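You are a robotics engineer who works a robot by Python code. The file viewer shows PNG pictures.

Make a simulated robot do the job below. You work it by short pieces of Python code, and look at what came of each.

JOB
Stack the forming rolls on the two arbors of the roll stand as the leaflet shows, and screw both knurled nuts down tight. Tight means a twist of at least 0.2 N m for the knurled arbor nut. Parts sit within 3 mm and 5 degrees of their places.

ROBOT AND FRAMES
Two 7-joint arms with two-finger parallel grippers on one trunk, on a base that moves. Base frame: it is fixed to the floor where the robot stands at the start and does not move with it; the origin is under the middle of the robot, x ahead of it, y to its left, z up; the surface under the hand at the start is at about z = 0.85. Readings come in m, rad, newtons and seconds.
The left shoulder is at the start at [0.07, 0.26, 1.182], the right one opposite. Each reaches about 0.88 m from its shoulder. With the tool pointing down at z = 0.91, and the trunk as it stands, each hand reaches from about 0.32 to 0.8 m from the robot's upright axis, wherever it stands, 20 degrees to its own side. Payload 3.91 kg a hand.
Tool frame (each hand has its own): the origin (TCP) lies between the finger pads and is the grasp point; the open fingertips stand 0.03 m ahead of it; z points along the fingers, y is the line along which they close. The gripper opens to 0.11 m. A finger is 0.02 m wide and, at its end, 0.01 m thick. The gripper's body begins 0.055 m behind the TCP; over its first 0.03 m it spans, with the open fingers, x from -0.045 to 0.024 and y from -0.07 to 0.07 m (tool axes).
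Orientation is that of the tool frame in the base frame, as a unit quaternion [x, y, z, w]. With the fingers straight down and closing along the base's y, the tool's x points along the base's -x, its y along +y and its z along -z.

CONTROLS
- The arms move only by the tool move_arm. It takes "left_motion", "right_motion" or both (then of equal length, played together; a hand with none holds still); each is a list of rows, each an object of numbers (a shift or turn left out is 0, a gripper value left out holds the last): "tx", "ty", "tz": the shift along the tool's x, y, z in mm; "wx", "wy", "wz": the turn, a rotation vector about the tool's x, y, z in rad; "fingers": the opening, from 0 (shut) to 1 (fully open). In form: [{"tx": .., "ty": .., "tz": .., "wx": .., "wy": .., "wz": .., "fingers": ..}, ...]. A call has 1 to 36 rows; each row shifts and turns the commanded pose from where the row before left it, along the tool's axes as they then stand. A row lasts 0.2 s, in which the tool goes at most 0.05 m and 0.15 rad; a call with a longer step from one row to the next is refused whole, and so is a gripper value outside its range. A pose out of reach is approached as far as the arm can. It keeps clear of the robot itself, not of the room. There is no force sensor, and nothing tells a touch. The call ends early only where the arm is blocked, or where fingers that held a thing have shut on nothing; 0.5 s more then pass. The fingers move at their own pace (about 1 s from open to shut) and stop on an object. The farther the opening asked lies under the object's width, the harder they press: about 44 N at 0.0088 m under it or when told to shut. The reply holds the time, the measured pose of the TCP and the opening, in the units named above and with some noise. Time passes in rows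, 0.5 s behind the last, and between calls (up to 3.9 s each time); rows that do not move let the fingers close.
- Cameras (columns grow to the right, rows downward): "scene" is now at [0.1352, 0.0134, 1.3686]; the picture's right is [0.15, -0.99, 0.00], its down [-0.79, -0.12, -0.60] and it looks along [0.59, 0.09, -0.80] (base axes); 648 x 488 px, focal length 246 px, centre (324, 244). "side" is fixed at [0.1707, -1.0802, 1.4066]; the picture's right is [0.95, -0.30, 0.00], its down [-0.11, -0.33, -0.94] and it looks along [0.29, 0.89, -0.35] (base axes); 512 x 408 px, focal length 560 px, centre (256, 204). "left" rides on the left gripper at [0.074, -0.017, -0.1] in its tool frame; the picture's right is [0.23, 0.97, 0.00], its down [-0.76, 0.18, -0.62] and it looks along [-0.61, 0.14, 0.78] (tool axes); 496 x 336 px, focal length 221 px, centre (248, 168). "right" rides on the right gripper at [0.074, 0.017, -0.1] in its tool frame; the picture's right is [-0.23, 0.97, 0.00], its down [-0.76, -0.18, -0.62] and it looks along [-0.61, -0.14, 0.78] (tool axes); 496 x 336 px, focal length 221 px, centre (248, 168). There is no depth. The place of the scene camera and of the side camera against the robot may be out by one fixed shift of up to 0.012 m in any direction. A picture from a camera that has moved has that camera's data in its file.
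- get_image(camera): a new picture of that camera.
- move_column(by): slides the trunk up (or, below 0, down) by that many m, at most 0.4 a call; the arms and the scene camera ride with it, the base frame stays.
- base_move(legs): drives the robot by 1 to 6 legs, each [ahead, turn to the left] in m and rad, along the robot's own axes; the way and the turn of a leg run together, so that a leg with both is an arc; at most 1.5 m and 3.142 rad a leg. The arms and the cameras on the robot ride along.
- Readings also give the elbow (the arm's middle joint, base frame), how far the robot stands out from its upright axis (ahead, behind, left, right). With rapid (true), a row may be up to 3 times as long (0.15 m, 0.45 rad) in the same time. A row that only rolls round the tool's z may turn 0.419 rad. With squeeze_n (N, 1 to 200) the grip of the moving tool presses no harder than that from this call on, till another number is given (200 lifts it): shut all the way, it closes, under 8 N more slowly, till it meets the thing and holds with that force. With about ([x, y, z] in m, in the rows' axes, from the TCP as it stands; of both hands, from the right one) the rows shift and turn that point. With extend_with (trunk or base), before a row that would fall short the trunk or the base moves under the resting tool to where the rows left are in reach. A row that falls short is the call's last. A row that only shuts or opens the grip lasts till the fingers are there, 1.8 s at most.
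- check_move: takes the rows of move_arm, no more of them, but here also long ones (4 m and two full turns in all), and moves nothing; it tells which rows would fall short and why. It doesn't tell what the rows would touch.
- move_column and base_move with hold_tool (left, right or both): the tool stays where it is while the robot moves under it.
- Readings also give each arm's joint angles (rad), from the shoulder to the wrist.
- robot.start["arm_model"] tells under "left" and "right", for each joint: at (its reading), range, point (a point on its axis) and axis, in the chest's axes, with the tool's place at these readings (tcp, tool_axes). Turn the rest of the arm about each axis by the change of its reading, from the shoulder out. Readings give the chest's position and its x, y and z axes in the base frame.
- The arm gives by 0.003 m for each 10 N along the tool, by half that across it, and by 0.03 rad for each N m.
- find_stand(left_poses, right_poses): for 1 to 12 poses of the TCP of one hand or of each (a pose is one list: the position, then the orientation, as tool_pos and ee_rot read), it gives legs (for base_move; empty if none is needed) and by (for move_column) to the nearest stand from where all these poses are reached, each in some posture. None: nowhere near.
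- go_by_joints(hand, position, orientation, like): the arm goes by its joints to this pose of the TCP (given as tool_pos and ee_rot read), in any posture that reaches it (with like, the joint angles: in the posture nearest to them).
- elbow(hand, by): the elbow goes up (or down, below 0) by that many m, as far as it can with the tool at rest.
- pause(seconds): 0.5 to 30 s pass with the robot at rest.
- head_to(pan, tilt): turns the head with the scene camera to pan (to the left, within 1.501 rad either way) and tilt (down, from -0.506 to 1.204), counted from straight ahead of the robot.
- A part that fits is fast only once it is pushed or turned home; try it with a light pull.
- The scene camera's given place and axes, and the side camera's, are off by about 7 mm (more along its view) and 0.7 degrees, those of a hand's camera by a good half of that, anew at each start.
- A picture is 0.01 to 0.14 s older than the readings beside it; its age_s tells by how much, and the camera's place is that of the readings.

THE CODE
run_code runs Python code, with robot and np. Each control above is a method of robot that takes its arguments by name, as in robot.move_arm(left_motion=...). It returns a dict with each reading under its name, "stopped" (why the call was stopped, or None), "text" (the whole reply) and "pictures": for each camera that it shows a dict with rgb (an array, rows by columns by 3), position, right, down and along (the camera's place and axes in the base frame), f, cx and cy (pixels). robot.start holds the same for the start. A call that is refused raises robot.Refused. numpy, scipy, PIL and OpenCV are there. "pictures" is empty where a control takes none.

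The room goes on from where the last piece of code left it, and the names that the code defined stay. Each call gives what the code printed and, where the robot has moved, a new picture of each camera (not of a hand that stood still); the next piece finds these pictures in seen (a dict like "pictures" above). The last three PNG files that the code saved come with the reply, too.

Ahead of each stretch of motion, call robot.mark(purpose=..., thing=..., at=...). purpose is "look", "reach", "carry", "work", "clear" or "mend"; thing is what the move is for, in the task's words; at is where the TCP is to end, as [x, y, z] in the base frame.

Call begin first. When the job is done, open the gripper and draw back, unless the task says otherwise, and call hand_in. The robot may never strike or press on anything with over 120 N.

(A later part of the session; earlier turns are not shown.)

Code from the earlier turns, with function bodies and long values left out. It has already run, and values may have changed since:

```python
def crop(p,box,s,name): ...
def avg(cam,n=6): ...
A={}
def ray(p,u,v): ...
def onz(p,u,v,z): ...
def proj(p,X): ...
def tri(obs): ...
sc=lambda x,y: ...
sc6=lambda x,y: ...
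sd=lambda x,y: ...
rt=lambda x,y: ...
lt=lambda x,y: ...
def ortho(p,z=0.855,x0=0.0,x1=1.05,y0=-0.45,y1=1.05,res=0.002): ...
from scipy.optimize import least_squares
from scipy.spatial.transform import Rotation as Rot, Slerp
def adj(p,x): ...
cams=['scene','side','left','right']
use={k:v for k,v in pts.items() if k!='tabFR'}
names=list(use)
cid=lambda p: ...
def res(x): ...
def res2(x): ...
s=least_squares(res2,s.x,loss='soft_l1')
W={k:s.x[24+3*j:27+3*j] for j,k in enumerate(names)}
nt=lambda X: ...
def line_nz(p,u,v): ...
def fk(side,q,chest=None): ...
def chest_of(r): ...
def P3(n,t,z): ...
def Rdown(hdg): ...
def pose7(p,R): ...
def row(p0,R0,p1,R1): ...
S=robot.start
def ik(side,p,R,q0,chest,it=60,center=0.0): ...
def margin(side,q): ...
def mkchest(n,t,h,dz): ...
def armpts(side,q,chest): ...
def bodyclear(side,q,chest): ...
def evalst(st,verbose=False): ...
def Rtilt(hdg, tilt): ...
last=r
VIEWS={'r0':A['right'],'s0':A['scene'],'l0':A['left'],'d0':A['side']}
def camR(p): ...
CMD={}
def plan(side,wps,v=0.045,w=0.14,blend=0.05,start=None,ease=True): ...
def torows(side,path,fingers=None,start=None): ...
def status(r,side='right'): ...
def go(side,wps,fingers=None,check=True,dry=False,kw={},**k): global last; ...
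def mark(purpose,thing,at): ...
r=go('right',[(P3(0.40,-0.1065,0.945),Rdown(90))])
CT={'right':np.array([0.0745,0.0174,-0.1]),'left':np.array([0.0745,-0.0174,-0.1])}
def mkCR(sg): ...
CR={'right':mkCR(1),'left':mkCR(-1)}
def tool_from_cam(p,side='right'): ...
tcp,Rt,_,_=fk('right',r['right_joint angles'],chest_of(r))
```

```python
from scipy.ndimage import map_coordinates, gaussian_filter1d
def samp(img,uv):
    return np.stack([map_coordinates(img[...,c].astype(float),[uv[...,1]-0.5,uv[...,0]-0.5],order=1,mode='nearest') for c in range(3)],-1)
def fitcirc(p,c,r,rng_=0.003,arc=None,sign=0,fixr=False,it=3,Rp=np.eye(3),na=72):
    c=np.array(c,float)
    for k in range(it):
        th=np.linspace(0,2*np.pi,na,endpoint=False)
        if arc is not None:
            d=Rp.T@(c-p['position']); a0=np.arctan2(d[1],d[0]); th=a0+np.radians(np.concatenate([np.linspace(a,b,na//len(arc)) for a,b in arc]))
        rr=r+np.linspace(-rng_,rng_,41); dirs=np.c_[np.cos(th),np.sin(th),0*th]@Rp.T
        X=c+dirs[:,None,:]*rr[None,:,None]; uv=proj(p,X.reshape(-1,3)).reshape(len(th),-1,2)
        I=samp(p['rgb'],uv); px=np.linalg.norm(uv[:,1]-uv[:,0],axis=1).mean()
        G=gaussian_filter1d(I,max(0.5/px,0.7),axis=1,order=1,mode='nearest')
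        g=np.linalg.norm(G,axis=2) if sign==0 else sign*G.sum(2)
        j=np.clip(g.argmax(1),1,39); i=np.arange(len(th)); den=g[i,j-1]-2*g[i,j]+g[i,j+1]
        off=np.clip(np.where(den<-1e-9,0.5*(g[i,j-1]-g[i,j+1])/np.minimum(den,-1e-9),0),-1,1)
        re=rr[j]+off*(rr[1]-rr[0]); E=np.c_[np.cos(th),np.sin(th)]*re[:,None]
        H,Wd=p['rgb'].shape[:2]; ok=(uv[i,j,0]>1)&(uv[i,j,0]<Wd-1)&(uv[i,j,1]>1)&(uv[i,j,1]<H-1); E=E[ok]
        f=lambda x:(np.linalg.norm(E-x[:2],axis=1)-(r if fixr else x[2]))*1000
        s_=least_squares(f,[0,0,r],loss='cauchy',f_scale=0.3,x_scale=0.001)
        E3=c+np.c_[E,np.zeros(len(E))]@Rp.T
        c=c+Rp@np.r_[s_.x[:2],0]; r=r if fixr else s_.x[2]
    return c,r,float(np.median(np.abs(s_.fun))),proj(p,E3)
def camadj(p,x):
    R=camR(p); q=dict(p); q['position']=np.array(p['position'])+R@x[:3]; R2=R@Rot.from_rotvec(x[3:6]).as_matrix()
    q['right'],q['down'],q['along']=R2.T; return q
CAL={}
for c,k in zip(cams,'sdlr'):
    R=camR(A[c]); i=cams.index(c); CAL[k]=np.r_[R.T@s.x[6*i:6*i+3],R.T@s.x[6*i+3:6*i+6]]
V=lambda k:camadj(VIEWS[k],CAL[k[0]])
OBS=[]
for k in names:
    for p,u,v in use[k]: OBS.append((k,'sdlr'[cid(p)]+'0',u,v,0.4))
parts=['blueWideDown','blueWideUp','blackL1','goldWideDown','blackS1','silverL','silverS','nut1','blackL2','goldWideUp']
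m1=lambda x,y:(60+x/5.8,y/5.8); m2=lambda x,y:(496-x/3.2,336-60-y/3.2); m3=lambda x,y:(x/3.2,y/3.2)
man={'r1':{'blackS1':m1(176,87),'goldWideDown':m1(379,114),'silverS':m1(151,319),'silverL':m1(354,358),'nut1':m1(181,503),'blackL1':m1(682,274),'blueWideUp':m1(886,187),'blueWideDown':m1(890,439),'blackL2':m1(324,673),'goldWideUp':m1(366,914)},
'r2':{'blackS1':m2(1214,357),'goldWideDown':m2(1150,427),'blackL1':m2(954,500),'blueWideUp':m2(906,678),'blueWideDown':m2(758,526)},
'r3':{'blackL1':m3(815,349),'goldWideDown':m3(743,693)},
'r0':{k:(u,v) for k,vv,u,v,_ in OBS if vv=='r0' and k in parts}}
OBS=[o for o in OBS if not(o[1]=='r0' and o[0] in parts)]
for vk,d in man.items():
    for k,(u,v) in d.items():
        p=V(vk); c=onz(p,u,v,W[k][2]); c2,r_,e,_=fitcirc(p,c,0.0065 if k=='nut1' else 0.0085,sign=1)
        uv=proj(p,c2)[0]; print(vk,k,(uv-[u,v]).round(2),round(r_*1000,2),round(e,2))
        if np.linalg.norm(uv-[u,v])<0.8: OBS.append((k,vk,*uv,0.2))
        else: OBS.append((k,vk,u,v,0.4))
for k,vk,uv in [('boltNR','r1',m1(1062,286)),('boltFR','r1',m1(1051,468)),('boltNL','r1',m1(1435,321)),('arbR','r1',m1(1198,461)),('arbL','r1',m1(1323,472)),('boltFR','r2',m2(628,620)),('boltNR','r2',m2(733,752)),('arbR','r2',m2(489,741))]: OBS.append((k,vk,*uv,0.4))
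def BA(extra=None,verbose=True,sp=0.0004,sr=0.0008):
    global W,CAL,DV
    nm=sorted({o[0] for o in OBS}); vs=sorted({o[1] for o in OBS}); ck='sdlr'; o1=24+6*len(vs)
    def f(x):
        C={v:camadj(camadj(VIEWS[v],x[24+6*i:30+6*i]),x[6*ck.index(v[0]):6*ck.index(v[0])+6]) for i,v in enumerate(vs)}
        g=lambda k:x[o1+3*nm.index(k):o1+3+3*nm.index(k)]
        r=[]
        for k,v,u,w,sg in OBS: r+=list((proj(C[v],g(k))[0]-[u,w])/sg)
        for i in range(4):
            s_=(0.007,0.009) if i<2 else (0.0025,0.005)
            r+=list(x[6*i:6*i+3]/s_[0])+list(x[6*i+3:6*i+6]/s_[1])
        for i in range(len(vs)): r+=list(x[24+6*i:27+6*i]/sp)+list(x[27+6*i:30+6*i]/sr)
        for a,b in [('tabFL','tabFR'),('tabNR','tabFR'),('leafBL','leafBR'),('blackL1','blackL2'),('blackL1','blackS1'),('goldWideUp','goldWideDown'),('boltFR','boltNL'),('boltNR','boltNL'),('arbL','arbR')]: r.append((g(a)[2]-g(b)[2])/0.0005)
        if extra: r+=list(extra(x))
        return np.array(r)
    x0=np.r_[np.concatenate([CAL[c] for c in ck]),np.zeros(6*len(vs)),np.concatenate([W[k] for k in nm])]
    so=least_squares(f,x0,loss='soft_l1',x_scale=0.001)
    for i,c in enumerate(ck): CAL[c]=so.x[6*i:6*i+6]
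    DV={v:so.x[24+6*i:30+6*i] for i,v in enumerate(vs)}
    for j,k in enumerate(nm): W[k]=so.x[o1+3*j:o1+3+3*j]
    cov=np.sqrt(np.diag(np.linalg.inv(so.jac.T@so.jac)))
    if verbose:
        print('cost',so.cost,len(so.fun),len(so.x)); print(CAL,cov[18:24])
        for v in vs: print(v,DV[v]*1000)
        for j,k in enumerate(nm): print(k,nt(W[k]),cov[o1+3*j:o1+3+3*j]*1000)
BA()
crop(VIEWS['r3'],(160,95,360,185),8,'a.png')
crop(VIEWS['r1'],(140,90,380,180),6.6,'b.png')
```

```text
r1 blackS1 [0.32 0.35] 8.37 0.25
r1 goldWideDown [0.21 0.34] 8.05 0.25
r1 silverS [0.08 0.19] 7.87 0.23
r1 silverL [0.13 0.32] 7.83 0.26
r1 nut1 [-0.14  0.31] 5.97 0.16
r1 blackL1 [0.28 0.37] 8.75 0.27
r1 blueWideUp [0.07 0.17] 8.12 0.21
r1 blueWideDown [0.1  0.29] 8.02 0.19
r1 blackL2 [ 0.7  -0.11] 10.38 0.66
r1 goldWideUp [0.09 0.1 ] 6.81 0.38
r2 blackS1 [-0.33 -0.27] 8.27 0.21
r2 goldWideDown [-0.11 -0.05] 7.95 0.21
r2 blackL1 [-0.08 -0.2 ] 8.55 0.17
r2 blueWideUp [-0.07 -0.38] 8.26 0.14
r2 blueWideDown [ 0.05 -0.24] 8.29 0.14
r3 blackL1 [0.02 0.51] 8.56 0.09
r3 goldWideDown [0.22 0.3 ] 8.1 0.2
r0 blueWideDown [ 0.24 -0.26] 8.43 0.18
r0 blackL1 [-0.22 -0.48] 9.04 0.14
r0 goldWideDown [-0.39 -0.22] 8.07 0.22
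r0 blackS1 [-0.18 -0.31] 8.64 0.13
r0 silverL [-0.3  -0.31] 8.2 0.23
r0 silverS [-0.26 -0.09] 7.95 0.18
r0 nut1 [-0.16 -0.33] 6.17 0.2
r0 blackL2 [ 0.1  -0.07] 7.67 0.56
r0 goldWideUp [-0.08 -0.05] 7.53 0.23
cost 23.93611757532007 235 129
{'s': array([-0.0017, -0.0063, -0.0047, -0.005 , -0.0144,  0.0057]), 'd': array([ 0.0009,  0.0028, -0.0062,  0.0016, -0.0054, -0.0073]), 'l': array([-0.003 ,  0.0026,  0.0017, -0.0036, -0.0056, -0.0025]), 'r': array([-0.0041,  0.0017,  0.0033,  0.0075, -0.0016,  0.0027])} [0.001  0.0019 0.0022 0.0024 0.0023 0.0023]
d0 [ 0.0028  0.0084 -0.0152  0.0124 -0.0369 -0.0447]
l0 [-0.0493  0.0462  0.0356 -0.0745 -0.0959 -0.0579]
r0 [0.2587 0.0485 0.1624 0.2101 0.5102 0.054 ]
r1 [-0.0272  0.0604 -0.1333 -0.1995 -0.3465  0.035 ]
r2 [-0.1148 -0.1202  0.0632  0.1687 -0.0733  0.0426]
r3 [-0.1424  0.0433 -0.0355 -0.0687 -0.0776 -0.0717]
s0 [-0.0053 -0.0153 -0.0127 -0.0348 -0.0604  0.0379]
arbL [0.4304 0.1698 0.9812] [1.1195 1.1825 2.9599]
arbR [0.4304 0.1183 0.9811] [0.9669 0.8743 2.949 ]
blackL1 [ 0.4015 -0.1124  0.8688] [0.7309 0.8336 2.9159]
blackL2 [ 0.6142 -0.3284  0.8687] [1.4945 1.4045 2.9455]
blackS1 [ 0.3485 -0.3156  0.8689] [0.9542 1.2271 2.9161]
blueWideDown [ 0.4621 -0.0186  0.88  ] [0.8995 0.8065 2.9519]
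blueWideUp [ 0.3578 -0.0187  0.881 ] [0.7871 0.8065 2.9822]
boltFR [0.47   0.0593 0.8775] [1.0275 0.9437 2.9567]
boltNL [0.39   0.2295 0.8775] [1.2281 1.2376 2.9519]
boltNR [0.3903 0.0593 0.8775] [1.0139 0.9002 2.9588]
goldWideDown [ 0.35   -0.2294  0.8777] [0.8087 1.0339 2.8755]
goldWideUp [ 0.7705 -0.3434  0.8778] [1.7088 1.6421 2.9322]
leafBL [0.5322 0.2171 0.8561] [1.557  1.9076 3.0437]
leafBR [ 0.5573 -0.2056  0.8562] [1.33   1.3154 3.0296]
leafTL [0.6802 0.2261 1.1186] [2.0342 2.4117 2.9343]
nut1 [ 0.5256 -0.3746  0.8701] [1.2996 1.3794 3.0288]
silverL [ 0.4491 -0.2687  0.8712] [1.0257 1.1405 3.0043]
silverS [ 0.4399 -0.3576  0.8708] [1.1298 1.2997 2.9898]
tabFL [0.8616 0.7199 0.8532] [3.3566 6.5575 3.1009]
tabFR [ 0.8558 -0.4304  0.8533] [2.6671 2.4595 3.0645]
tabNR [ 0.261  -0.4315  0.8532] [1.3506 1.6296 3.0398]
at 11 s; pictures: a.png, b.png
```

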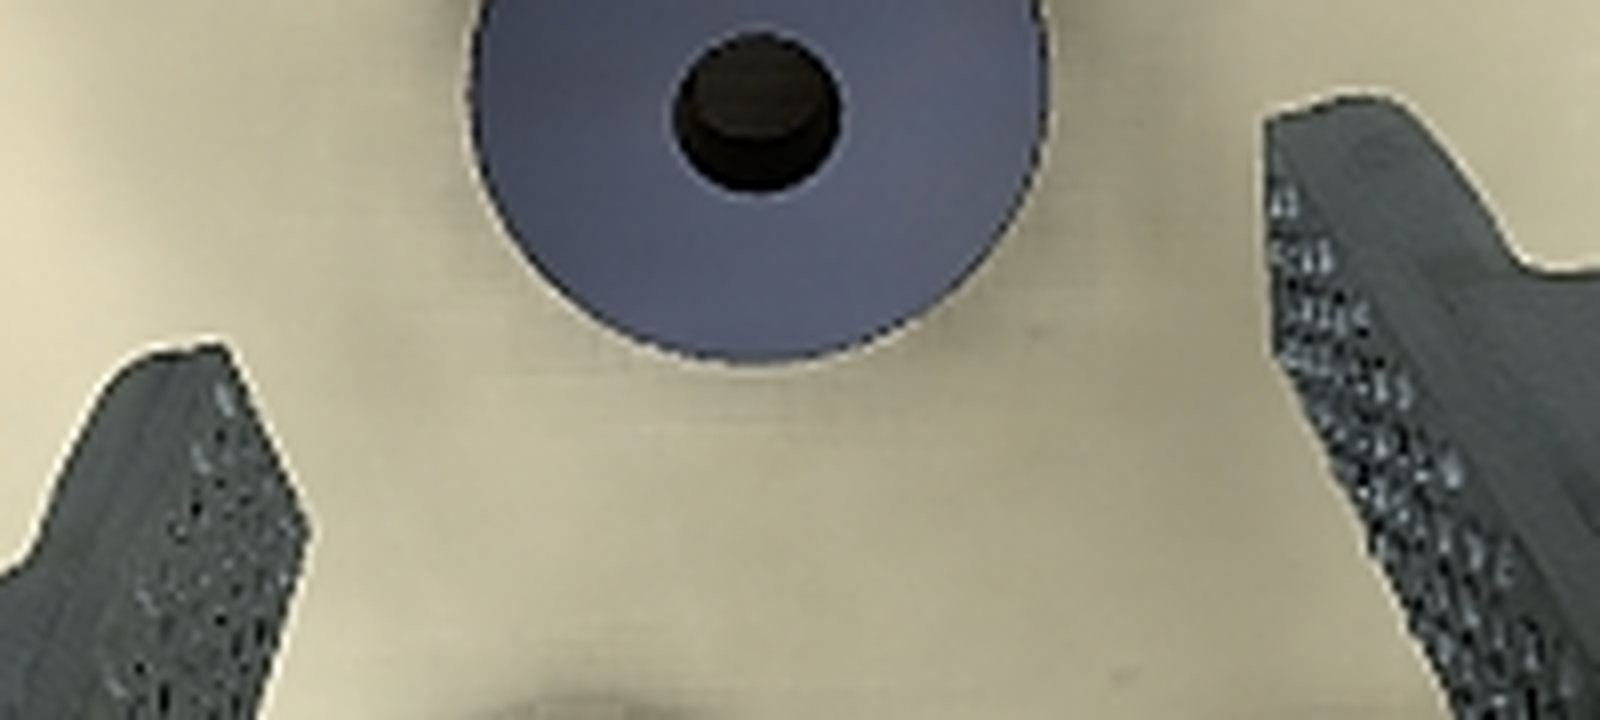

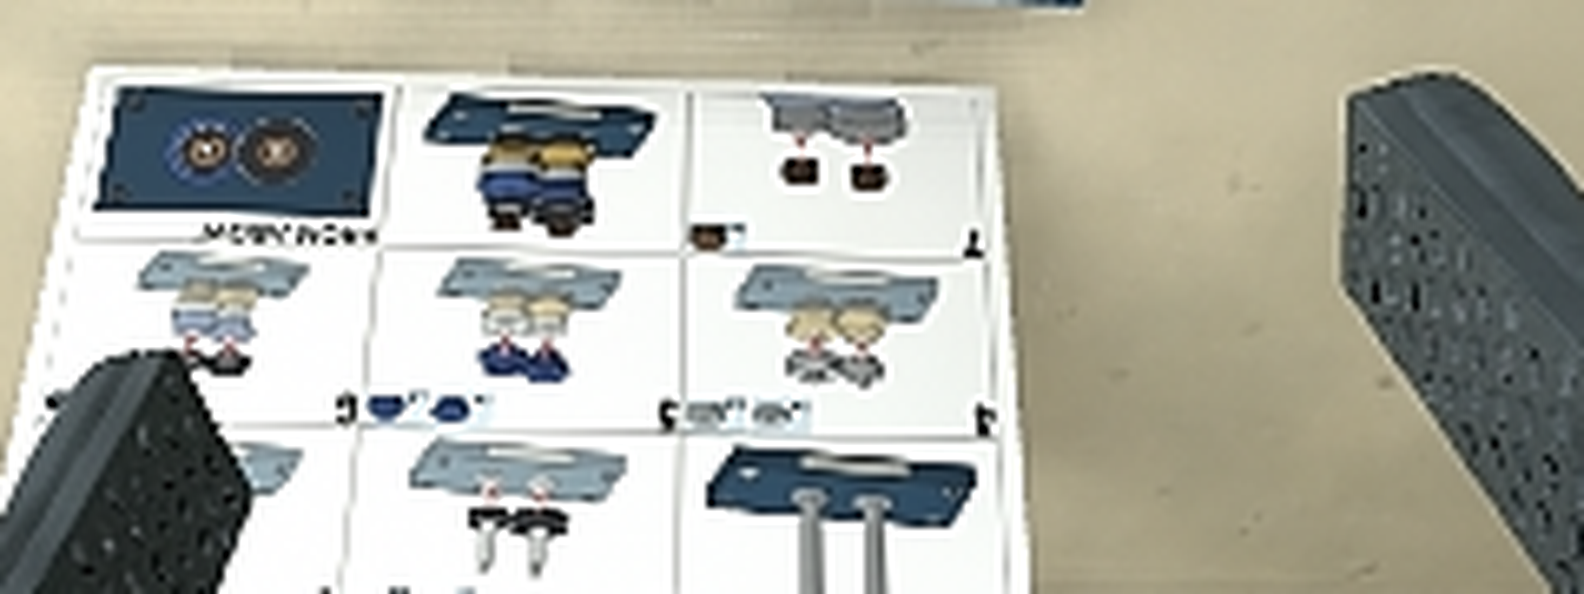

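```python
FT=[(1,-0.0803,160+226/8,95+345/8),(-1,-0.0803,160+309/8,95+530/8),(1,0.0803,160+1264/8,95+120/8),(-1,0.0803,160+1273/8,95+355/8),
(1,-0.11,140+180/6.6,90+351/6.6),(-1,-0.11,140+252/6.6,90+493/6.6),(1,0.11,140+1347/6.6,90+95/6.6),(-1,0.11,140+1341/6.6,90+285/6.6)]
def toolcam(side,x=None,img=None):
    p=dict(position=CT[side],right=CR[side][:,0],down=CR[side][:,1],along=CR[side][:,2],f=220.6,cx=248.,cy=168.,rgb=img)
    return camadj(p,CAL[side[0]] if x is None else x)
tc=toolcam('right')
for sx,g,u,v in FT: print(sx,g/2,onz(tc,u,v,0.03))
def ex(x):
    tc=toolcam('right',x[18:24]); X=np.array([onz(tc,u,v,0.03) for _,_,u,v in FT]); sx=np.array([f[0] for f in FT]); g=np.array([f[1] for f in FT])/2
    w=(X[:,0]*sx).mean()
    return np.r_[(X[:,0]-sx*w)/0.0004,(X[:,1]-g)/0.0004]
BA(ex)
tc=toolcam('right'); print(tc['position'])
for sx,g,u,v in FT: print(sx,g/2,onz(tc,u,v,0.03))
VV=lambda k:camadj(camadj(VIEWS[k],DV.get(k,np.zeros(6))),CAL[k[0]])
for k,r0 in [('blackL1',0.029),('blackL2',0.029),('blackS1',0.02),('silverL',0.029),('silverS',0.02),('blueWideUp',0.028),('blueWideDown',0.021),('goldWideDown',0.021),('goldWideUp',0.028),('nut1',0.013)]:
    print(k,[(v,round(float(fitcirc(VV(v),W[k],r0,arc=[(-95,95)])[1])*2000,1)) for v in man if k in man[v]])
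p=VV('r3'); c,r_,e,_=fitcirc(p,W['blackL1'],0.029,arc=[(-95,95)]); print(nt(c),r_)
for h in (0.010,0.012,0.014):
    c2,_,e,_=fitcirc(p,c-[0,0,h],r_,arc=[(120,240)],fixr=True,rng_=0.002,sign=1); print(h,nt(c2-c))
```

```text
1 -0.04015 [ 0.0079 -0.0436  0.03  ]
-1 -0.04015 [-0.0117 -0.0439  0.03  ]
1 0.04015 [0.0081 0.0417 0.03  ]
-1 0.04015 [-0.0133  0.0416  0.03  ]
1 -0.055 [ 0.0076 -0.059   0.03  ]
-1 -0.055 [-0.0112 -0.0596  0.03  ]
1 0.055 [0.0081 0.0572 0.03  ]
-1 0.055 [-0.0121  0.0572  0.03  ]
cost 34.3678301256728 251 129
{'s': array([-0.0012, -0.0035,  0.001 , -0.0059, -0.0134,  0.0059]), 'd': array([ 0.0017,  0.0088, -0.0047,  0.0012, -0.005 , -0.0069]), 'l': array([-0.0029,  0.0001,  0.0069, -0.0022, -0.0081, -0.0034]), 'r': array([-0.0028, -0.001 ,  0.0099,  0.0091, -0.0046,  0.0013])} [0.0003 0.0003 0.0005 0.0016 0.0019 0.0018]
d0 [ 0.0053  0.0179 -0.0127  0.0095 -0.0347 -0.0433]
l0 [-0.0491  0.0029  0.0609 -0.0508 -0.1106 -0.0727]
r0 [ 0.0569  0.1136 -0.1445  0.0189  0.1905 -0.0125]
r1 [-0.1267 -0.0346 -0.0214  0.0057 -0.3479  0.2074]
r2 [-0.2561 -0.137   0.0504  0.1625 -0.1974  0.0029]
r3 [ 0.1003 -0.2579 -0.2006  0.1024  0.1364 -0.1006]
s0 [-0.0038 -0.0103  0.0033 -0.0391 -0.0592  0.039 ]
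arbL [0.4314 0.1688 0.9743] [0.931  1.1376 1.5756]
arbR [0.4315 0.1172 0.9743] [0.7363 0.7053 1.5561]
blackL1 [ 0.4021 -0.1136  0.8623] [0.4275 0.5803 1.1946]
blackL2 [ 0.6147 -0.3298  0.8621] [1.1926 1.1872 1.2449]
blackS1 [ 0.3491 -0.3169  0.8623] [0.688  1.0489 1.1896]
blueWideDown [ 0.463  -0.0197  0.8728] [0.6236 0.5627 1.3643]
blueWideUp [ 0.3586 -0.0197  0.8742] [0.5196 0.5624 1.4984]
boltFR [0.4708 0.0581 0.8706] [0.8134 0.7873 1.5173]
boltNL [0.3909 0.2285 0.8706] [1.0295 1.1775 1.5148]
boltNR [0.3912 0.0583 0.8706] [0.8176 0.7131 1.5239]
goldWideDown [ 0.3506 -0.2306  0.8709] [0.5243 0.8204 1.0583]
goldWideUp [ 0.771  -0.3448  0.8709] [1.291  1.3813 1.1559]
leafBL [0.5329 0.2159 0.8493] [1.4354 1.8686 1.6347]
leafBR [ 0.5579 -0.207   0.8494] [1.1391 1.1142 1.5855]
leafTL [0.6819 0.2255 1.1119] [1.8394 2.4216 1.7168]
nut1 [ 0.5262 -0.376   0.8634] [1.0225 1.201  1.3712]
silverL [ 0.4497 -0.2699  0.8645] [0.7759 0.9462 1.4065]
silverS [ 0.4405 -0.359   0.8642] [0.8563 1.1282 1.3235]
tabFL [0.862  0.7176 0.8465] [3.241  6.8506 1.4813]
tabFR [ 0.8562 -0.432   0.8466] [2.2899 2.1889 1.4032]
tabNR [ 0.2614 -0.4328  0.8466] [1.1525 1.5172 1.368 ]
[ 0.0699  0.0134 -0.0916]
1 -0.04015 [ 0.0095 -0.0402  0.03  ]
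-1 -0.04015 [-0.0091 -0.0405  0.03  ]
1 0.04015 [0.0097 0.0404 0.03  ]
-1 0.04015 [-0.0105  0.0403  0.03  ]
1 -0.055 [ 0.0091 -0.0549  0.03  ]
-1 -0.055 [-0.0087 -0.0554  0.03  ]
1 0.055 [0.0097 0.055  0.03  ]
-1 0.055 [-0.0094  0.055   0.03  ]
blackL1 [('r1', 60.3), ('r2', 60.2), ('r3', 59.6), ('r0', 60.5)]
blackL2 [('r1', 59.1), ('r0', 58.8)]
blackS1 [('r1', 41.3), ('r2', 41.2), ('r0', 41.8)]
silverL [('r1', 59.6), ('r0', 59.1)]
silverS [('r1', 41.9), ('r0', 40.8)]
blueWideUp [('r1', 55.6), ('r2', 55.2)]
blueWideDown [('r1', 44.6), ('r2', 44.0), ('r0', 43.9)]
goldWideDown [('r1', 41.3), ('r2', 41.2), ('r3', 40.1), ('r0', 41.8)]
goldWideUp [('r1', 59.0), ('r0', 60.3)]
nut1 [('r1', 27.6), ('r0', 27.6)]
[ 0.4023 -0.1136  0.8623] 0.02980051732241168
0.01 [ 0.0001  0.0005 -0.01  ]
0.012 [-0.     0.    -0.012]
0.014 [-0.0001 -0.0004 -0.014 ]
at 11 s; pictures: none, as the robot has not moved
```

```python
def look(side,name=None,n=3):
    p,_=avg(side,n)
    if name: VIEWS[name]=p
    return p
def sync(side,p=None,rot=False):
    p=p or look(side,n=1); t,R=tool_from_cam(p,side); e=t-CMD[side][0]; w=Rot.from_matrix(CMD[side][1].T@R).as_rotvec()
    print('sync: at',nt(t),'err mm',(nt(e)*1000).round(1),'rot',w); CMD[side][0]=t
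    if rot: CMD[side][1]=R
    return t,R
def grip(side,gap,**kw):
    global last
    r=robot.move_arm(**{side+'_motion':[dict(fingers=float(gap/0.11))]},**kw); last=r; status(r,side); return r
sync('right',VIEWS['r3'])
g=W['blackL1']+[0,0,0.03-0.0075]
mark('reach','large black forming roll',g)
go('right',[(g,Rdown(90),0.025)],fingers=0.074)
p=look('right','r4'); print(nt(tool_from_cam(p)[0]),nt(g))
grip('right',0.0,squeeze_n=40)
p=look('right','r5'); sync('right',p)
crop(VIEWS['r4'],(160,60,360,220),6,'a.png'); crop(p,(160,60,360,220),6,'b.png')
```

```text
sync: at [ 0.4008 -0.1107  0.9432] err mm [ 0.8 -4.2 -1.8] rot [ 0.0011 -0.0018 -0.0016]
stopped None | nt [ 0.4018 -0.1118  0.8916] cmd [ 0.4021 -0.1136  0.8848] gap 0.0739 q [ 1.27  0.55 -2.15  1.91 -0.94 -0.49 -1.53] chestz 1.4036
[ 0.4007 -0.1122  0.893 ] [ 0.4021 -0.1136  0.8848]
stopped None | nt [ 0.4025 -0.1085  0.8924] cmd [ 0.4021 -0.1136  0.8848] gap 0.0 q [ 1.28  0.55 -2.14  1.9  -0.93 -0.47 -1.55] chestz 1.4036
sync: at [ 0.4015 -0.1088  0.8929] err mm [-0.6  4.8  8.1] rot [-0.0096  0.0011  0.0011]
at 13 s; pictures: scene, right, side, a.png, b.png
```

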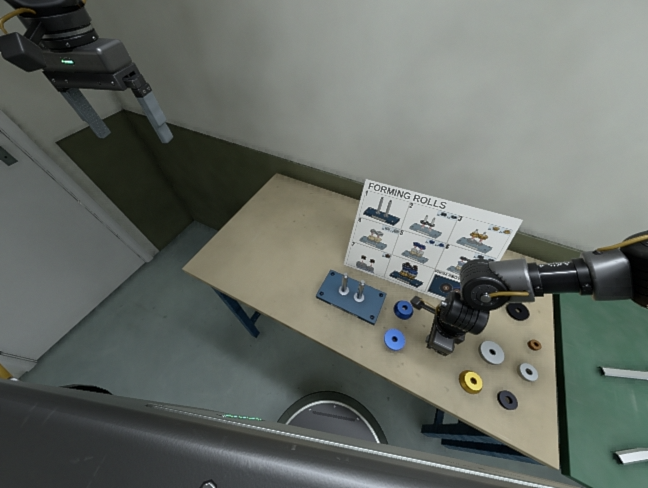

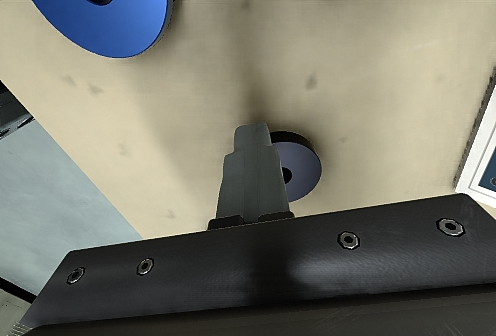

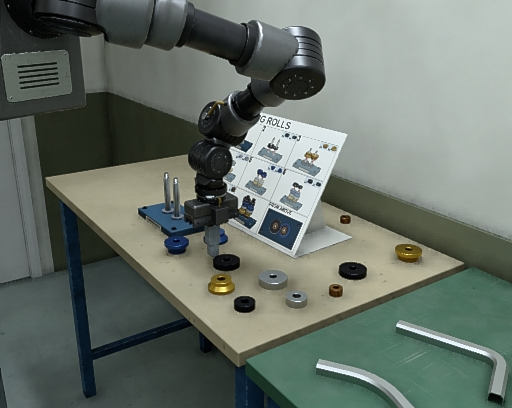

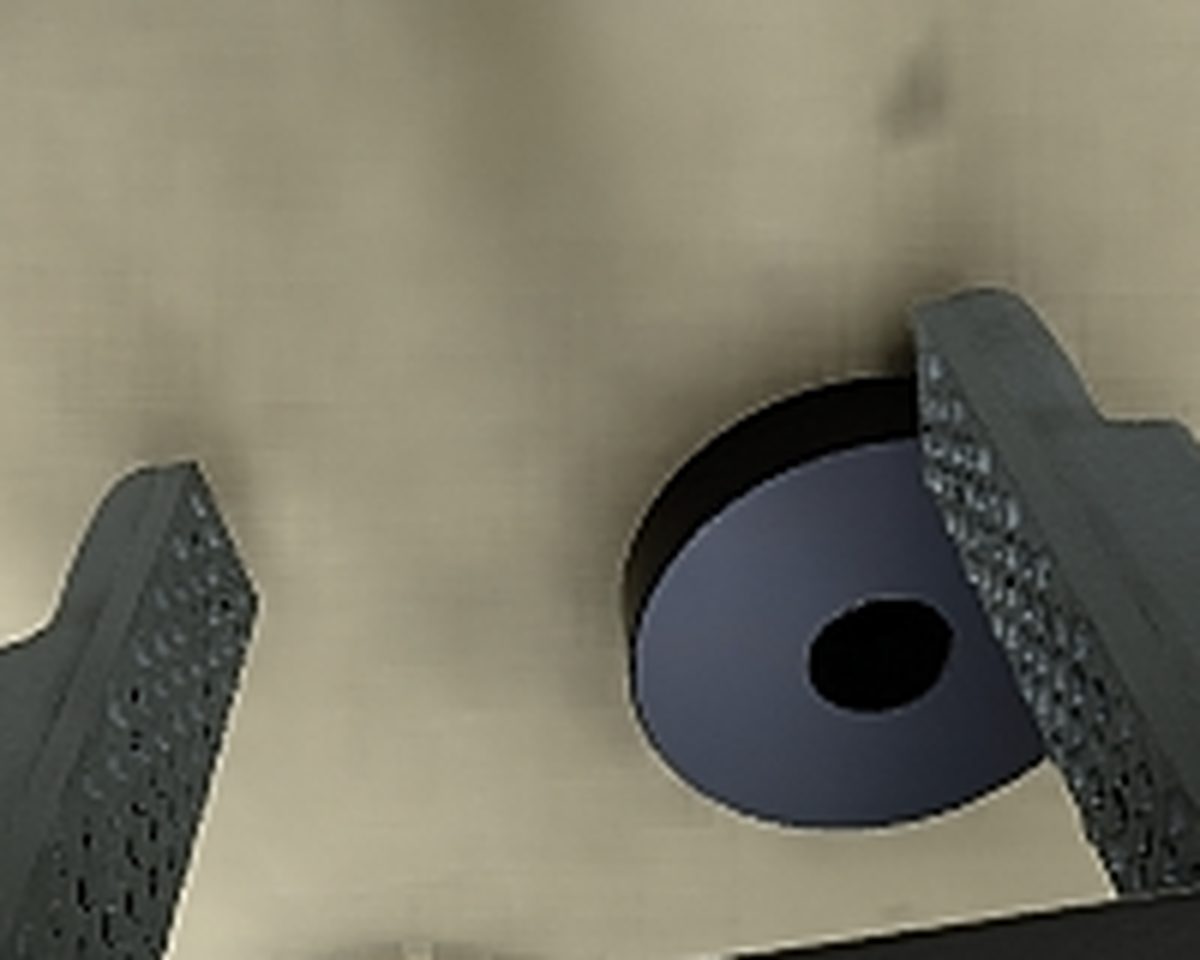

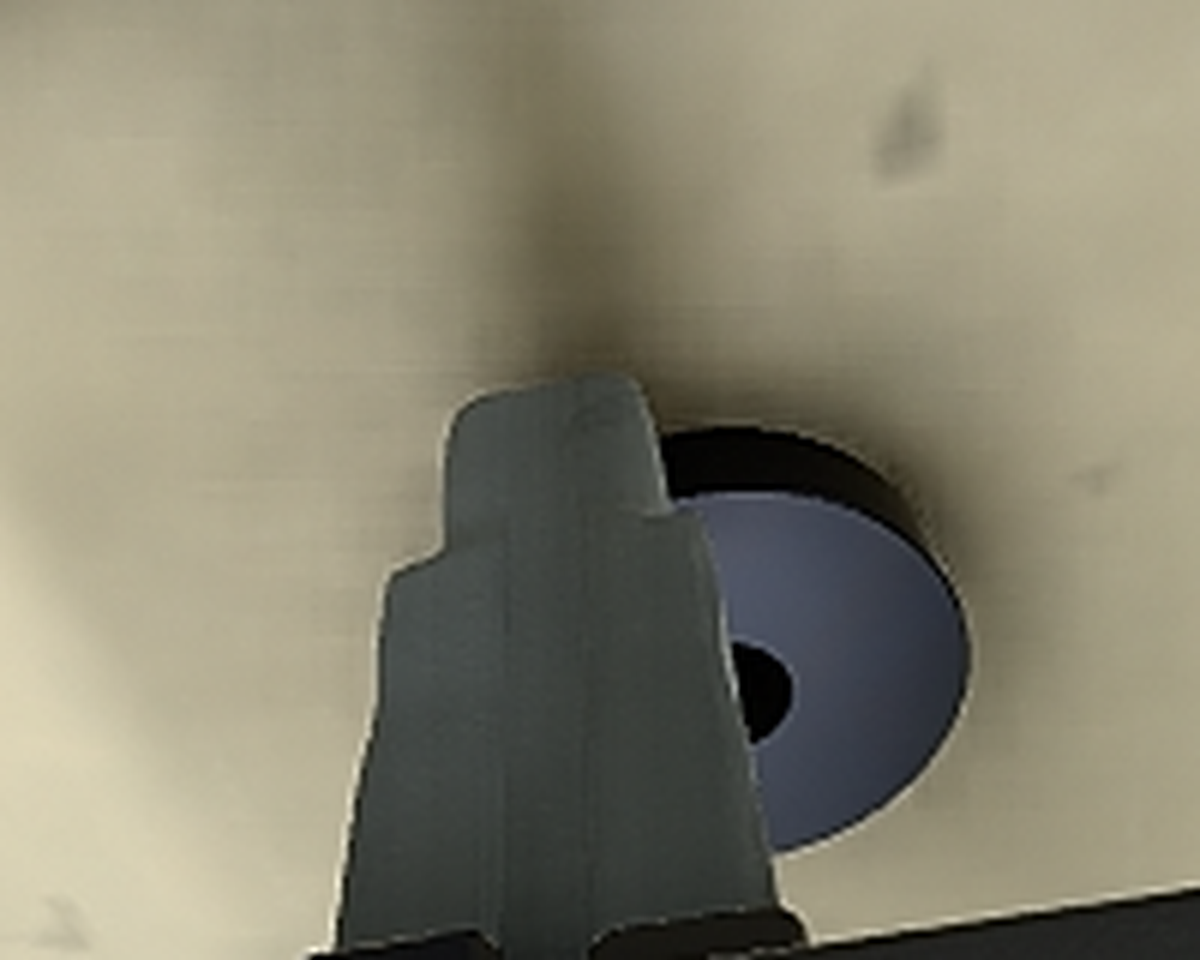

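```python
print(nt(onz(VV('r4'),160+880/6,60+655/6,0.8623)))
c=onz(VV('r5'),160+725/6,60+692/6,0.8623); print(nt(c))
mark('mend','large black forming roll',c+[0,0,0.0225])
p0=CMD['right'][0].copy()
path=plan('right',[(p0+[0,0,0.025],Rdown(90),0.02),(c+[0,0,0.062],Rdown(90),0.02)])
rows=torows('right',path); rows[2]['fingers']=0.08/0.11
last=robot.move_arm(right_motion=rows); CMD['right']=list(path[-1]); status(last)
p=look('right','r6'); sync('right',p)
c2,r_,e,_=fitcirc(VV('r6'),c,0.0085,sign=1); print(nt(c2),r_,e)
c3,r_,e,_=fitcirc(VV('r6'),c2,0.0298,arc=[(-95,95)]); print(nt(c3),r_,e)
```

```text
[ 0.4325 -0.1471  0.8623]
[ 0.4142 -0.1439  0.8623]
stopped None | nt [ 0.4127 -0.1444  0.9184] cmd [ 0.4142 -0.1439  0.9243] gap 0.0802 q [ 1.33  0.67 -2.15  1.98 -0.95 -0.45 -1.6 ] chestz 1.4032
sync: at [ 0.4119 -0.1466  0.9177] err mm [-2.3 -2.7 -6.6] rot [-0.0016  0.0022  0.0018]
[ 0.4135 -0.1467  0.8623] 0.008624692234629925 0.08073048902276866
[ 0.4137 -0.1465  0.8623] 0.029830024895088465 0.09346731757788919
at 15 s; pictures: scene, right, side
```

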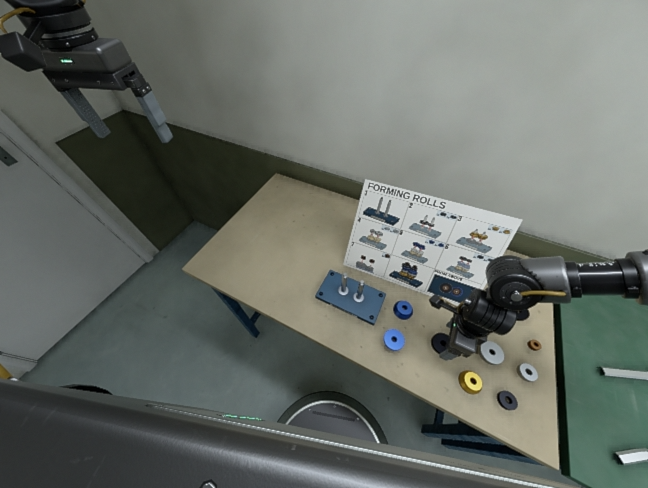

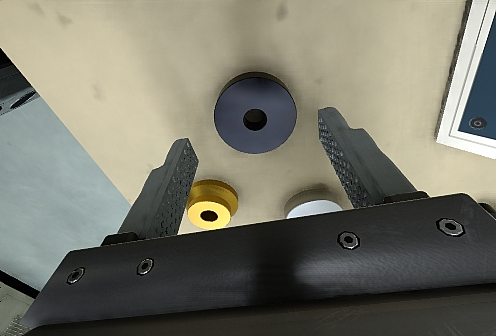

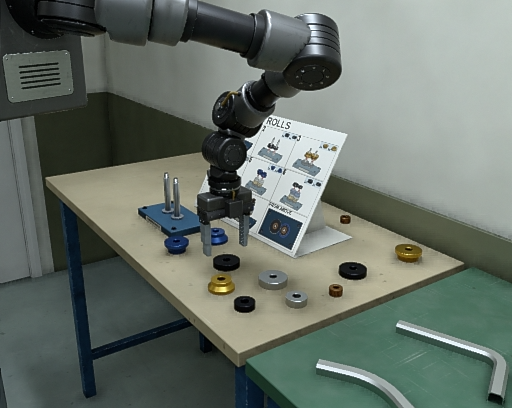

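```python
def inhand(side,p,ztop,r0=0.0085,**k):
    tc=toolcam(side,img=p['rgb']); 
    c,r_,e,_=fitcirc(tc,[0,0,ztop],r0,sign=1,rng_=0.004,**k); c,r_,e,_=fitcirc(tc,c,r_,sign=1,rng_=0.002,**k)
    return c,r_,e
W['blackL1b']=(c2+c3)/2
g=W['blackL1b']+[0,0,0.0225]
mark('reach','large black forming roll',g)
go('right',[(g,Rdown(90),0.025)])
p=look('right','r7'); print('err',nt(tool_from_cam(p)[0]-g)*1000)
c,r_,e=inhand('right',p,0.0225); print(c,r_,e)
if np.hypot(*c[:2])<0.004 and e<0.3:
    grip('right',0.0,squeeze_n=40)
    p=look('right','r8'); print('err',nt(tool_from_cam(p)[0]-g)*1000, inhand('right',p,0.0225))
crop(p,(160,60,360,220),5,'a.png')
```

```text
stopped None | nt [ 0.4159 -0.1445  0.8849] cmd [ 0.4136 -0.1466  0.8848] gap 0.0802 q [ 1.26  0.65 -2.15  1.88 -0.88 -0.45 -1.68] chestz 1.4032
err [ 1.0861  0.2794 -0.2388]
[-0.0001 -0.0014  0.0225] 0.0086696103612139 0.07296384075988327
stopped None | nt [ 0.4161 -0.1441  0.8848] cmd [ 0.4136 -0.1466  0.8848] gap 0.0594 q [ 1.26  0.65 -2.15  1.88 -0.88 -0.45 -1.68] chestz 1.4032
err [ 1.2434  0.6674 -0.3556] (array([-0.0006, -0.0001,  0.0225]), np.float64(0.008647350978675403), 0.06457862665047373)
at 17 s; pictures: scene, right, side, a.png
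```

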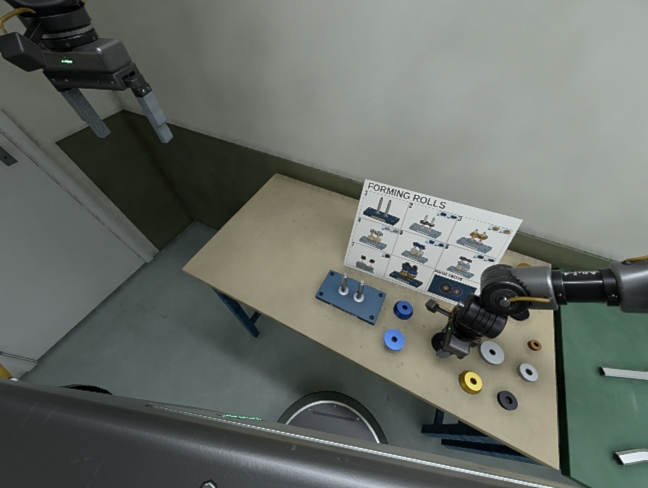

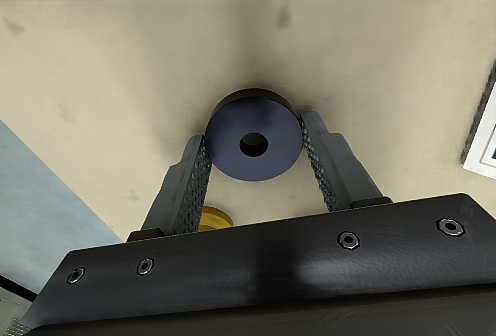

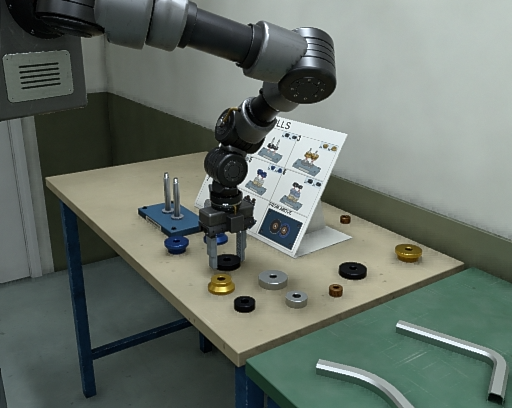

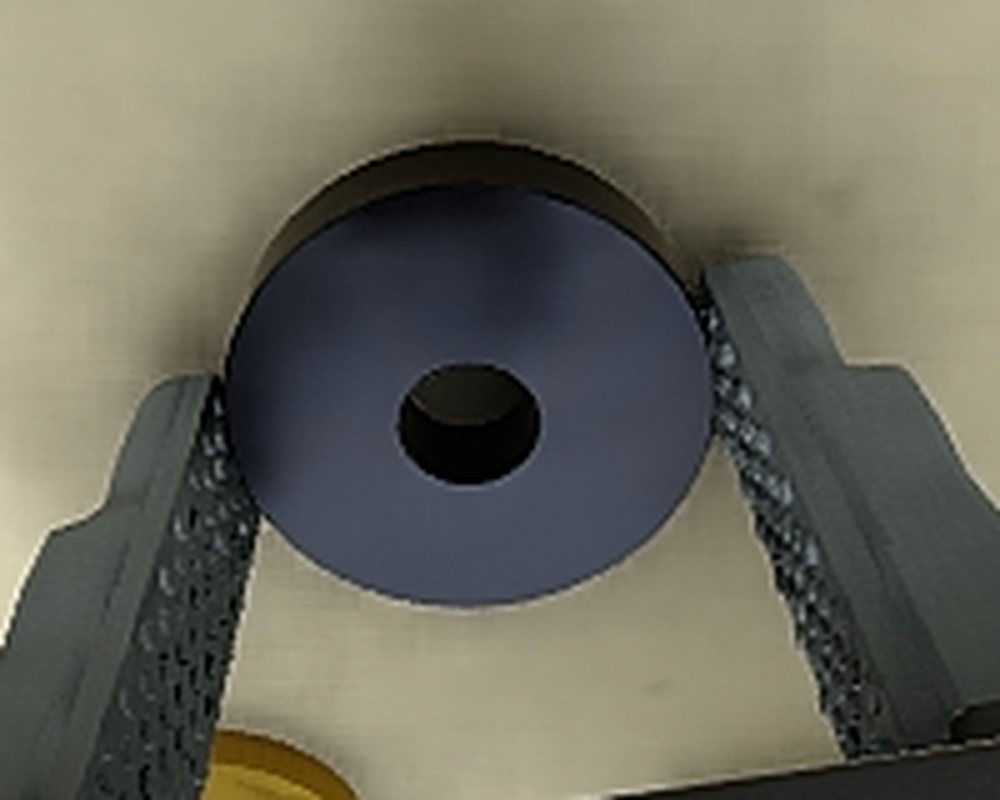

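```python
aL=nt(W['arbL']); p0=nt(CMD['right'][0])
mark('carry','large black forming roll',W['arbL']+[0,0,-0.05])
go('right',[(P3(p0[0],p0[1]+0.005,p0[2]+0.04),Rdown(90),0.03),(P3(aL[0],0.02,1.025),Rdown(90)),(P3(aL[0],aL[1]-0.040,1.025),Rdown(90))])
p=look('right','r9',4); print('err',nt(tool_from_cam(p)[0]-CMD['right'][0])*1000, inhand('right',p,0.0225))
print(proj(VV('r9'),W['arbL']))
crop(p,(190,0,330,190),7,'a.png')
```

```text
stopped None | nt [0.4338 0.1314 1.0271] cmd [0.4314 0.1288 1.025 ] gap 0.0594 q [ 1.54  0.01 -1.94  1.56 -1.2  -0.02 -1.28] chestz 1.4008
err [ 1.7953 -0.0479  2.2052] (array([-0.0006, -0.0001,  0.0225]), np.float64(0.008701169011311686), 0.14028811100666796)
[[235.6806  63.5467]]
at 20 s; pictures: scene, right, side, a.png
```

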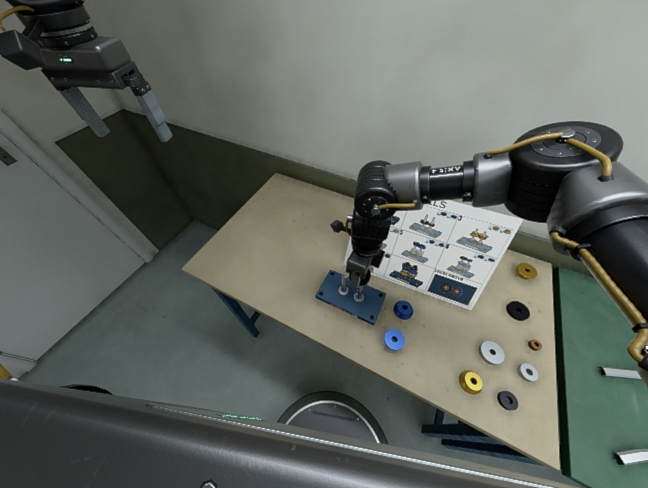

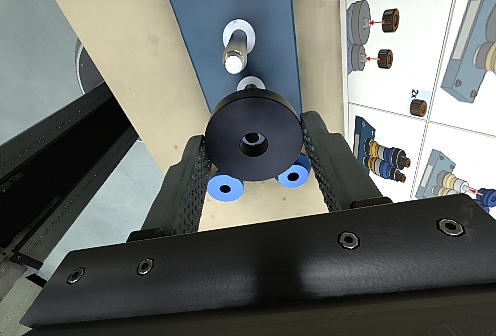

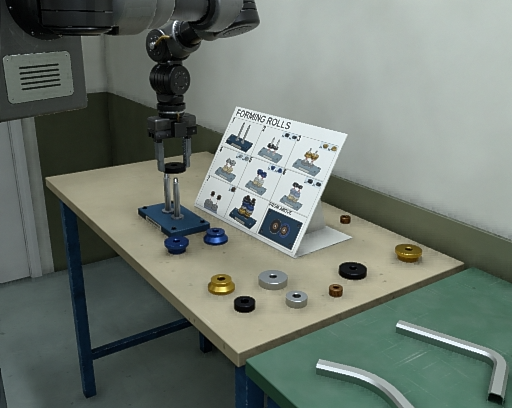

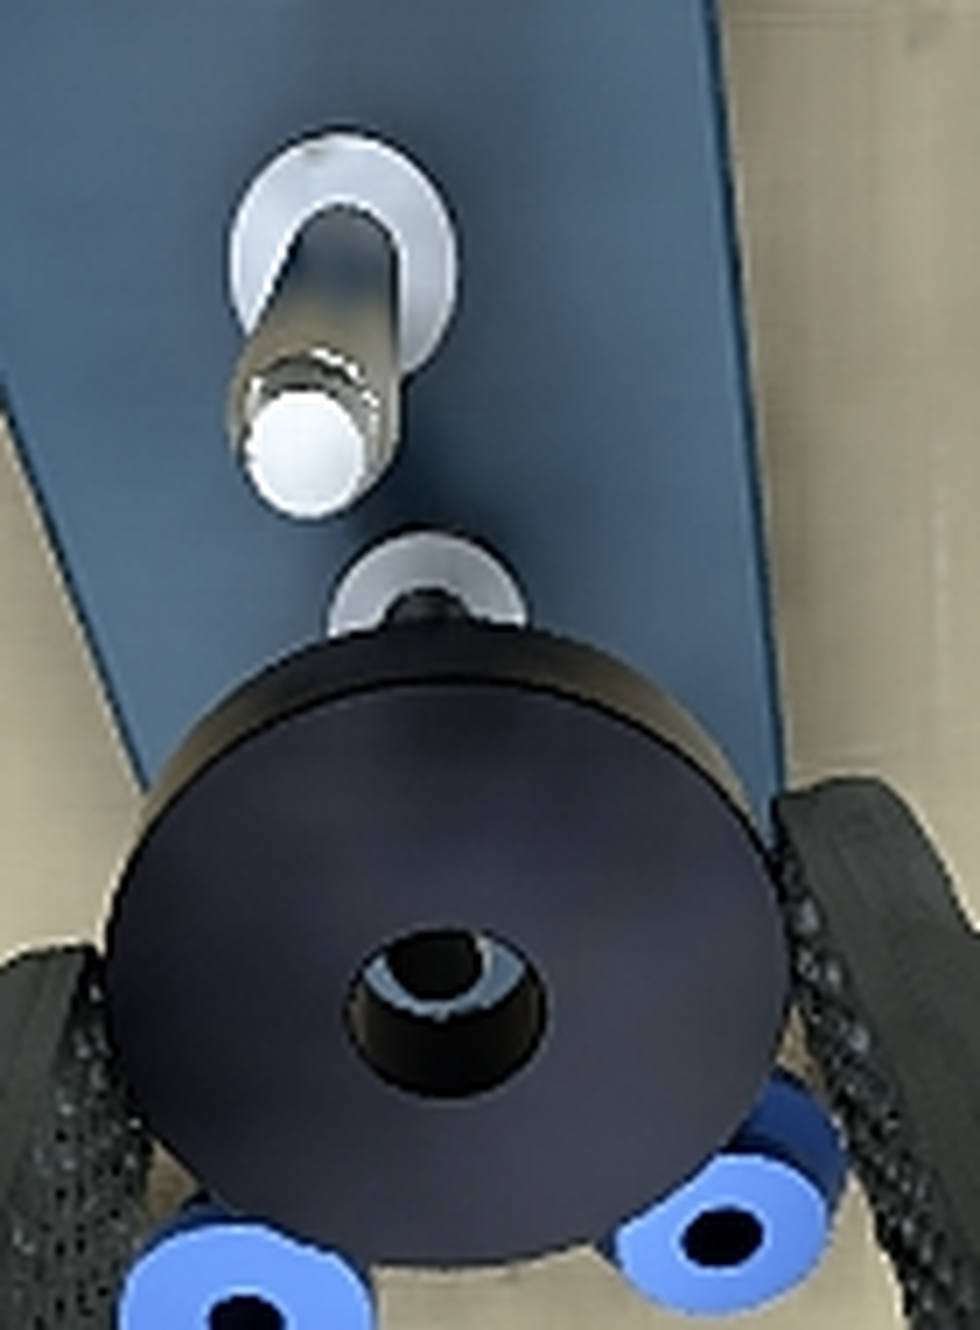

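```python
def addobs(k,vk,r0,sign=1,guess=None,sg=0.25,**kw):
    p=VV(vk); c=W[k] if guess is None else onz(p,*guess,W[k][2])
    c,r_,e,_=fitcirc(p,c,r0,sign=sign,**kw); print(k,vk,nt(c),round(r_*2000,2),round(e,2))
    if e<0.35: OBS.append((k,vk,*proj(p,c)[0],sg))
    return c
addobs('arbL','r9',0.0055,-1,(233.7,64.6),rng_=0.0012)
addobs('arbR','r9',0.0055,1,(190+436/7,955/7),rng_=0.0012,arc=[(-80,80)],fixr=True,sg=0.6)
addobs('blueWideDown','r9',0.0085); addobs('blueWideUp','r9',0.0085)
addobs('goldWideDown','r6',0.0085)
for v in ('r6','r7'): addobs('blackL1b',v,0.0085)
W['colL']=np.r_[W['arbL'][:2],0.873]; W['colR']=np.r_[W['arbR'][:2],0.873]
addobs('colL','r9',0.0165,-1,arc=[(45,315)]); addobs('colL','r1',0.0165,-1,arc=[(45,315)]);addobs('colR','r1',0.0165,-1,arc=[(45,315)]);addobs('colR','r2',0.0165,-1,arc=[(45,315)])
addobs('colL','s0',0.0165,-1,arc=[(45,315)],sg=0.4);addobs('colR','s0',0.0165,-1,arc=[(45,315)],sg=0.4)
BA(ex)
crop(seen['side'],(140,140,215,225),12,'a.png')
for k in ('arbL','arbR','colL','colR'): print(k,(proj(VV('d0'),W[k])[0]-[140,140])*12)
t,R=tool_from_cam(VIEWS['r9']); print((proj(VV('d0'),t+R@[0,0,0.0225])[0]-[140,140])*12)
```

```text
arbL r9 [0.43   0.1683 0.9743] 10.19 0.07
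arbR r9 [0.4301 0.117  0.9743] 11.0 0.12
blueWideDown r9 [ 0.4617 -0.0196  0.8728] 16.52 0.15
blueWideUp r9 [ 0.3583 -0.0189  0.8742] 16.5 0.14
goldWideDown r6 [ 0.3499 -0.2301  0.8709] 16.57 0.14
blackL1b r6 [ 0.4135 -0.1467  0.8623] 17.25 0.08
blackL1b r7 [ 0.4134 -0.1463  0.8623] 17.29 0.07
colL r9 [0.4298 0.1686 0.873 ] 31.43 0.09
colL r1 [0.4313 0.1691 0.873 ] 31.5 0.25
colR r1 [0.4311 0.1171 0.873 ] 31.54 0.26
colR r2 [0.4309 0.1172 0.873 ] 31.43 0.11
colL s0 [0.4318 0.17   0.873 ] 32.34 0.23
colR s0 [0.4319 0.1179 0.873 ] 32.04 0.2
cost 37.4339795277501 295 156
{'s': array([-0.0009, -0.0032,  0.001 , -0.0059, -0.0142,  0.0055]), 'd': array([ 0.0022,  0.0091, -0.0044,  0.0015, -0.0059, -0.007 ]), 'l': array([-0.003 , -0.0002,  0.0064, -0.0018, -0.0074, -0.0035]), 'r': array([-0.0029, -0.0009,  0.0098,  0.0098, -0.0041,  0.0006])} [0.0003 0.0003 0.0005 0.0014 0.0015 0.0016]
d0 [ 0.0068  0.0181 -0.0122  0.0116 -0.0389 -0.0438]
l0 [-0.0495 -0.0059  0.0603 -0.0432 -0.1077 -0.0738]
r0 [ 0.0499  0.0483 -0.1849  0.0989  0.1802 -0.0299]
r1 [-0.0835 -0.1129  0.0193  0.073  -0.1822  0.3033]
r2 [-0.4073 -0.3025  0.0165  0.298  -0.3589 -0.0009]
r3 [-0.2457 -0.2943 -0.2257  0.117  -0.1663 -0.0728]
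r6 [ 0.1148  0.0554  0.0475 -0.0466  0.1587 -0.1154]
r7 [ 0.3205  0.0298  0.0004 -0.0174  0.149   0.0164]
r9 [ 0.2175  0.0473 -0.1268 -0.1247  0.1502 -0.0205]
s0 [-0.0028 -0.0094  0.0033 -0.039  -0.0602  0.0371]
arbL [0.4303 0.1684 0.975 ] [0.4857 0.4502 0.9491]
arbR [0.4306 0.1172 0.9749] [0.505  0.4908 0.898 ]
blackL1 [ 0.4018 -0.1134  0.8623] [0.3716 0.5354 0.9895]
blackL1b [ 0.4135 -0.148   0.8598] [0.4743 2.5353 4.7042]
blackL2 [ 0.6144 -0.3293  0.8621] [1.0902 1.0243 1.058 ]
blackS1 [ 0.3489 -0.3166  0.8623] [0.6277 0.9332 0.9875]
blueWideDown [ 0.4624 -0.0195  0.8731] [0.4305 0.4865 0.9838]
blueWideUp [ 0.3583 -0.0196  0.8737] [0.4128 0.5445 1.0565]
boltFR [0.4702 0.0583 0.8707] [0.6858 0.7326 1.2229]
boltNL [0.3902 0.2285 0.8708] [0.8713 1.0714 1.2129]
boltNR [0.3907 0.0584 0.8708] [0.7338 0.6855 1.2259]
colL [0.4302 0.1689 0.8752] [0.5299 0.4592 1.6717]
colR [0.4297 0.117  0.876 ] [0.9179 0.821  3.3192]
goldWideDown [ 0.3503 -0.2303  0.8709] [0.4503 0.7451 0.8564]
goldWideUp [ 0.7706 -0.3441  0.8709] [1.1346 1.1557 0.98  ]
leafBL [0.5322 0.2161 0.8494] [1.3287 1.7227 1.4489]
leafBR [ 0.5575 -0.2066  0.8495] [1.0676 1.0146 1.3985]
leafTL [0.6811 0.2256 1.1121] [1.7334 2.3643 1.5633]
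nut1 [ 0.526  -0.3756  0.8634] [0.9271 1.0495 1.2194]
silverL [ 0.4495 -0.2696  0.8645] [0.7095 0.8404 1.2399]
silverS [ 0.4403 -0.3587  0.8642] [0.776  0.9982 1.1599]
tabFL [0.8612 0.7182 0.8465] [2.9968 6.2682 1.3325]
tabFR [ 0.8559 -0.4313  0.8466] [2.1577 2.0001 1.2504]
tabNR [ 0.2613 -0.4325  0.8465] [1.0902 1.3776 1.2094]
arbL [316.7243 395.3223]
arbR [427.825  456.2432]
colL [338.4874 832.5392]
colR [445.3651 902.1221]
[406.9529 303.0391]
at 20 s; pictures: a.png
```

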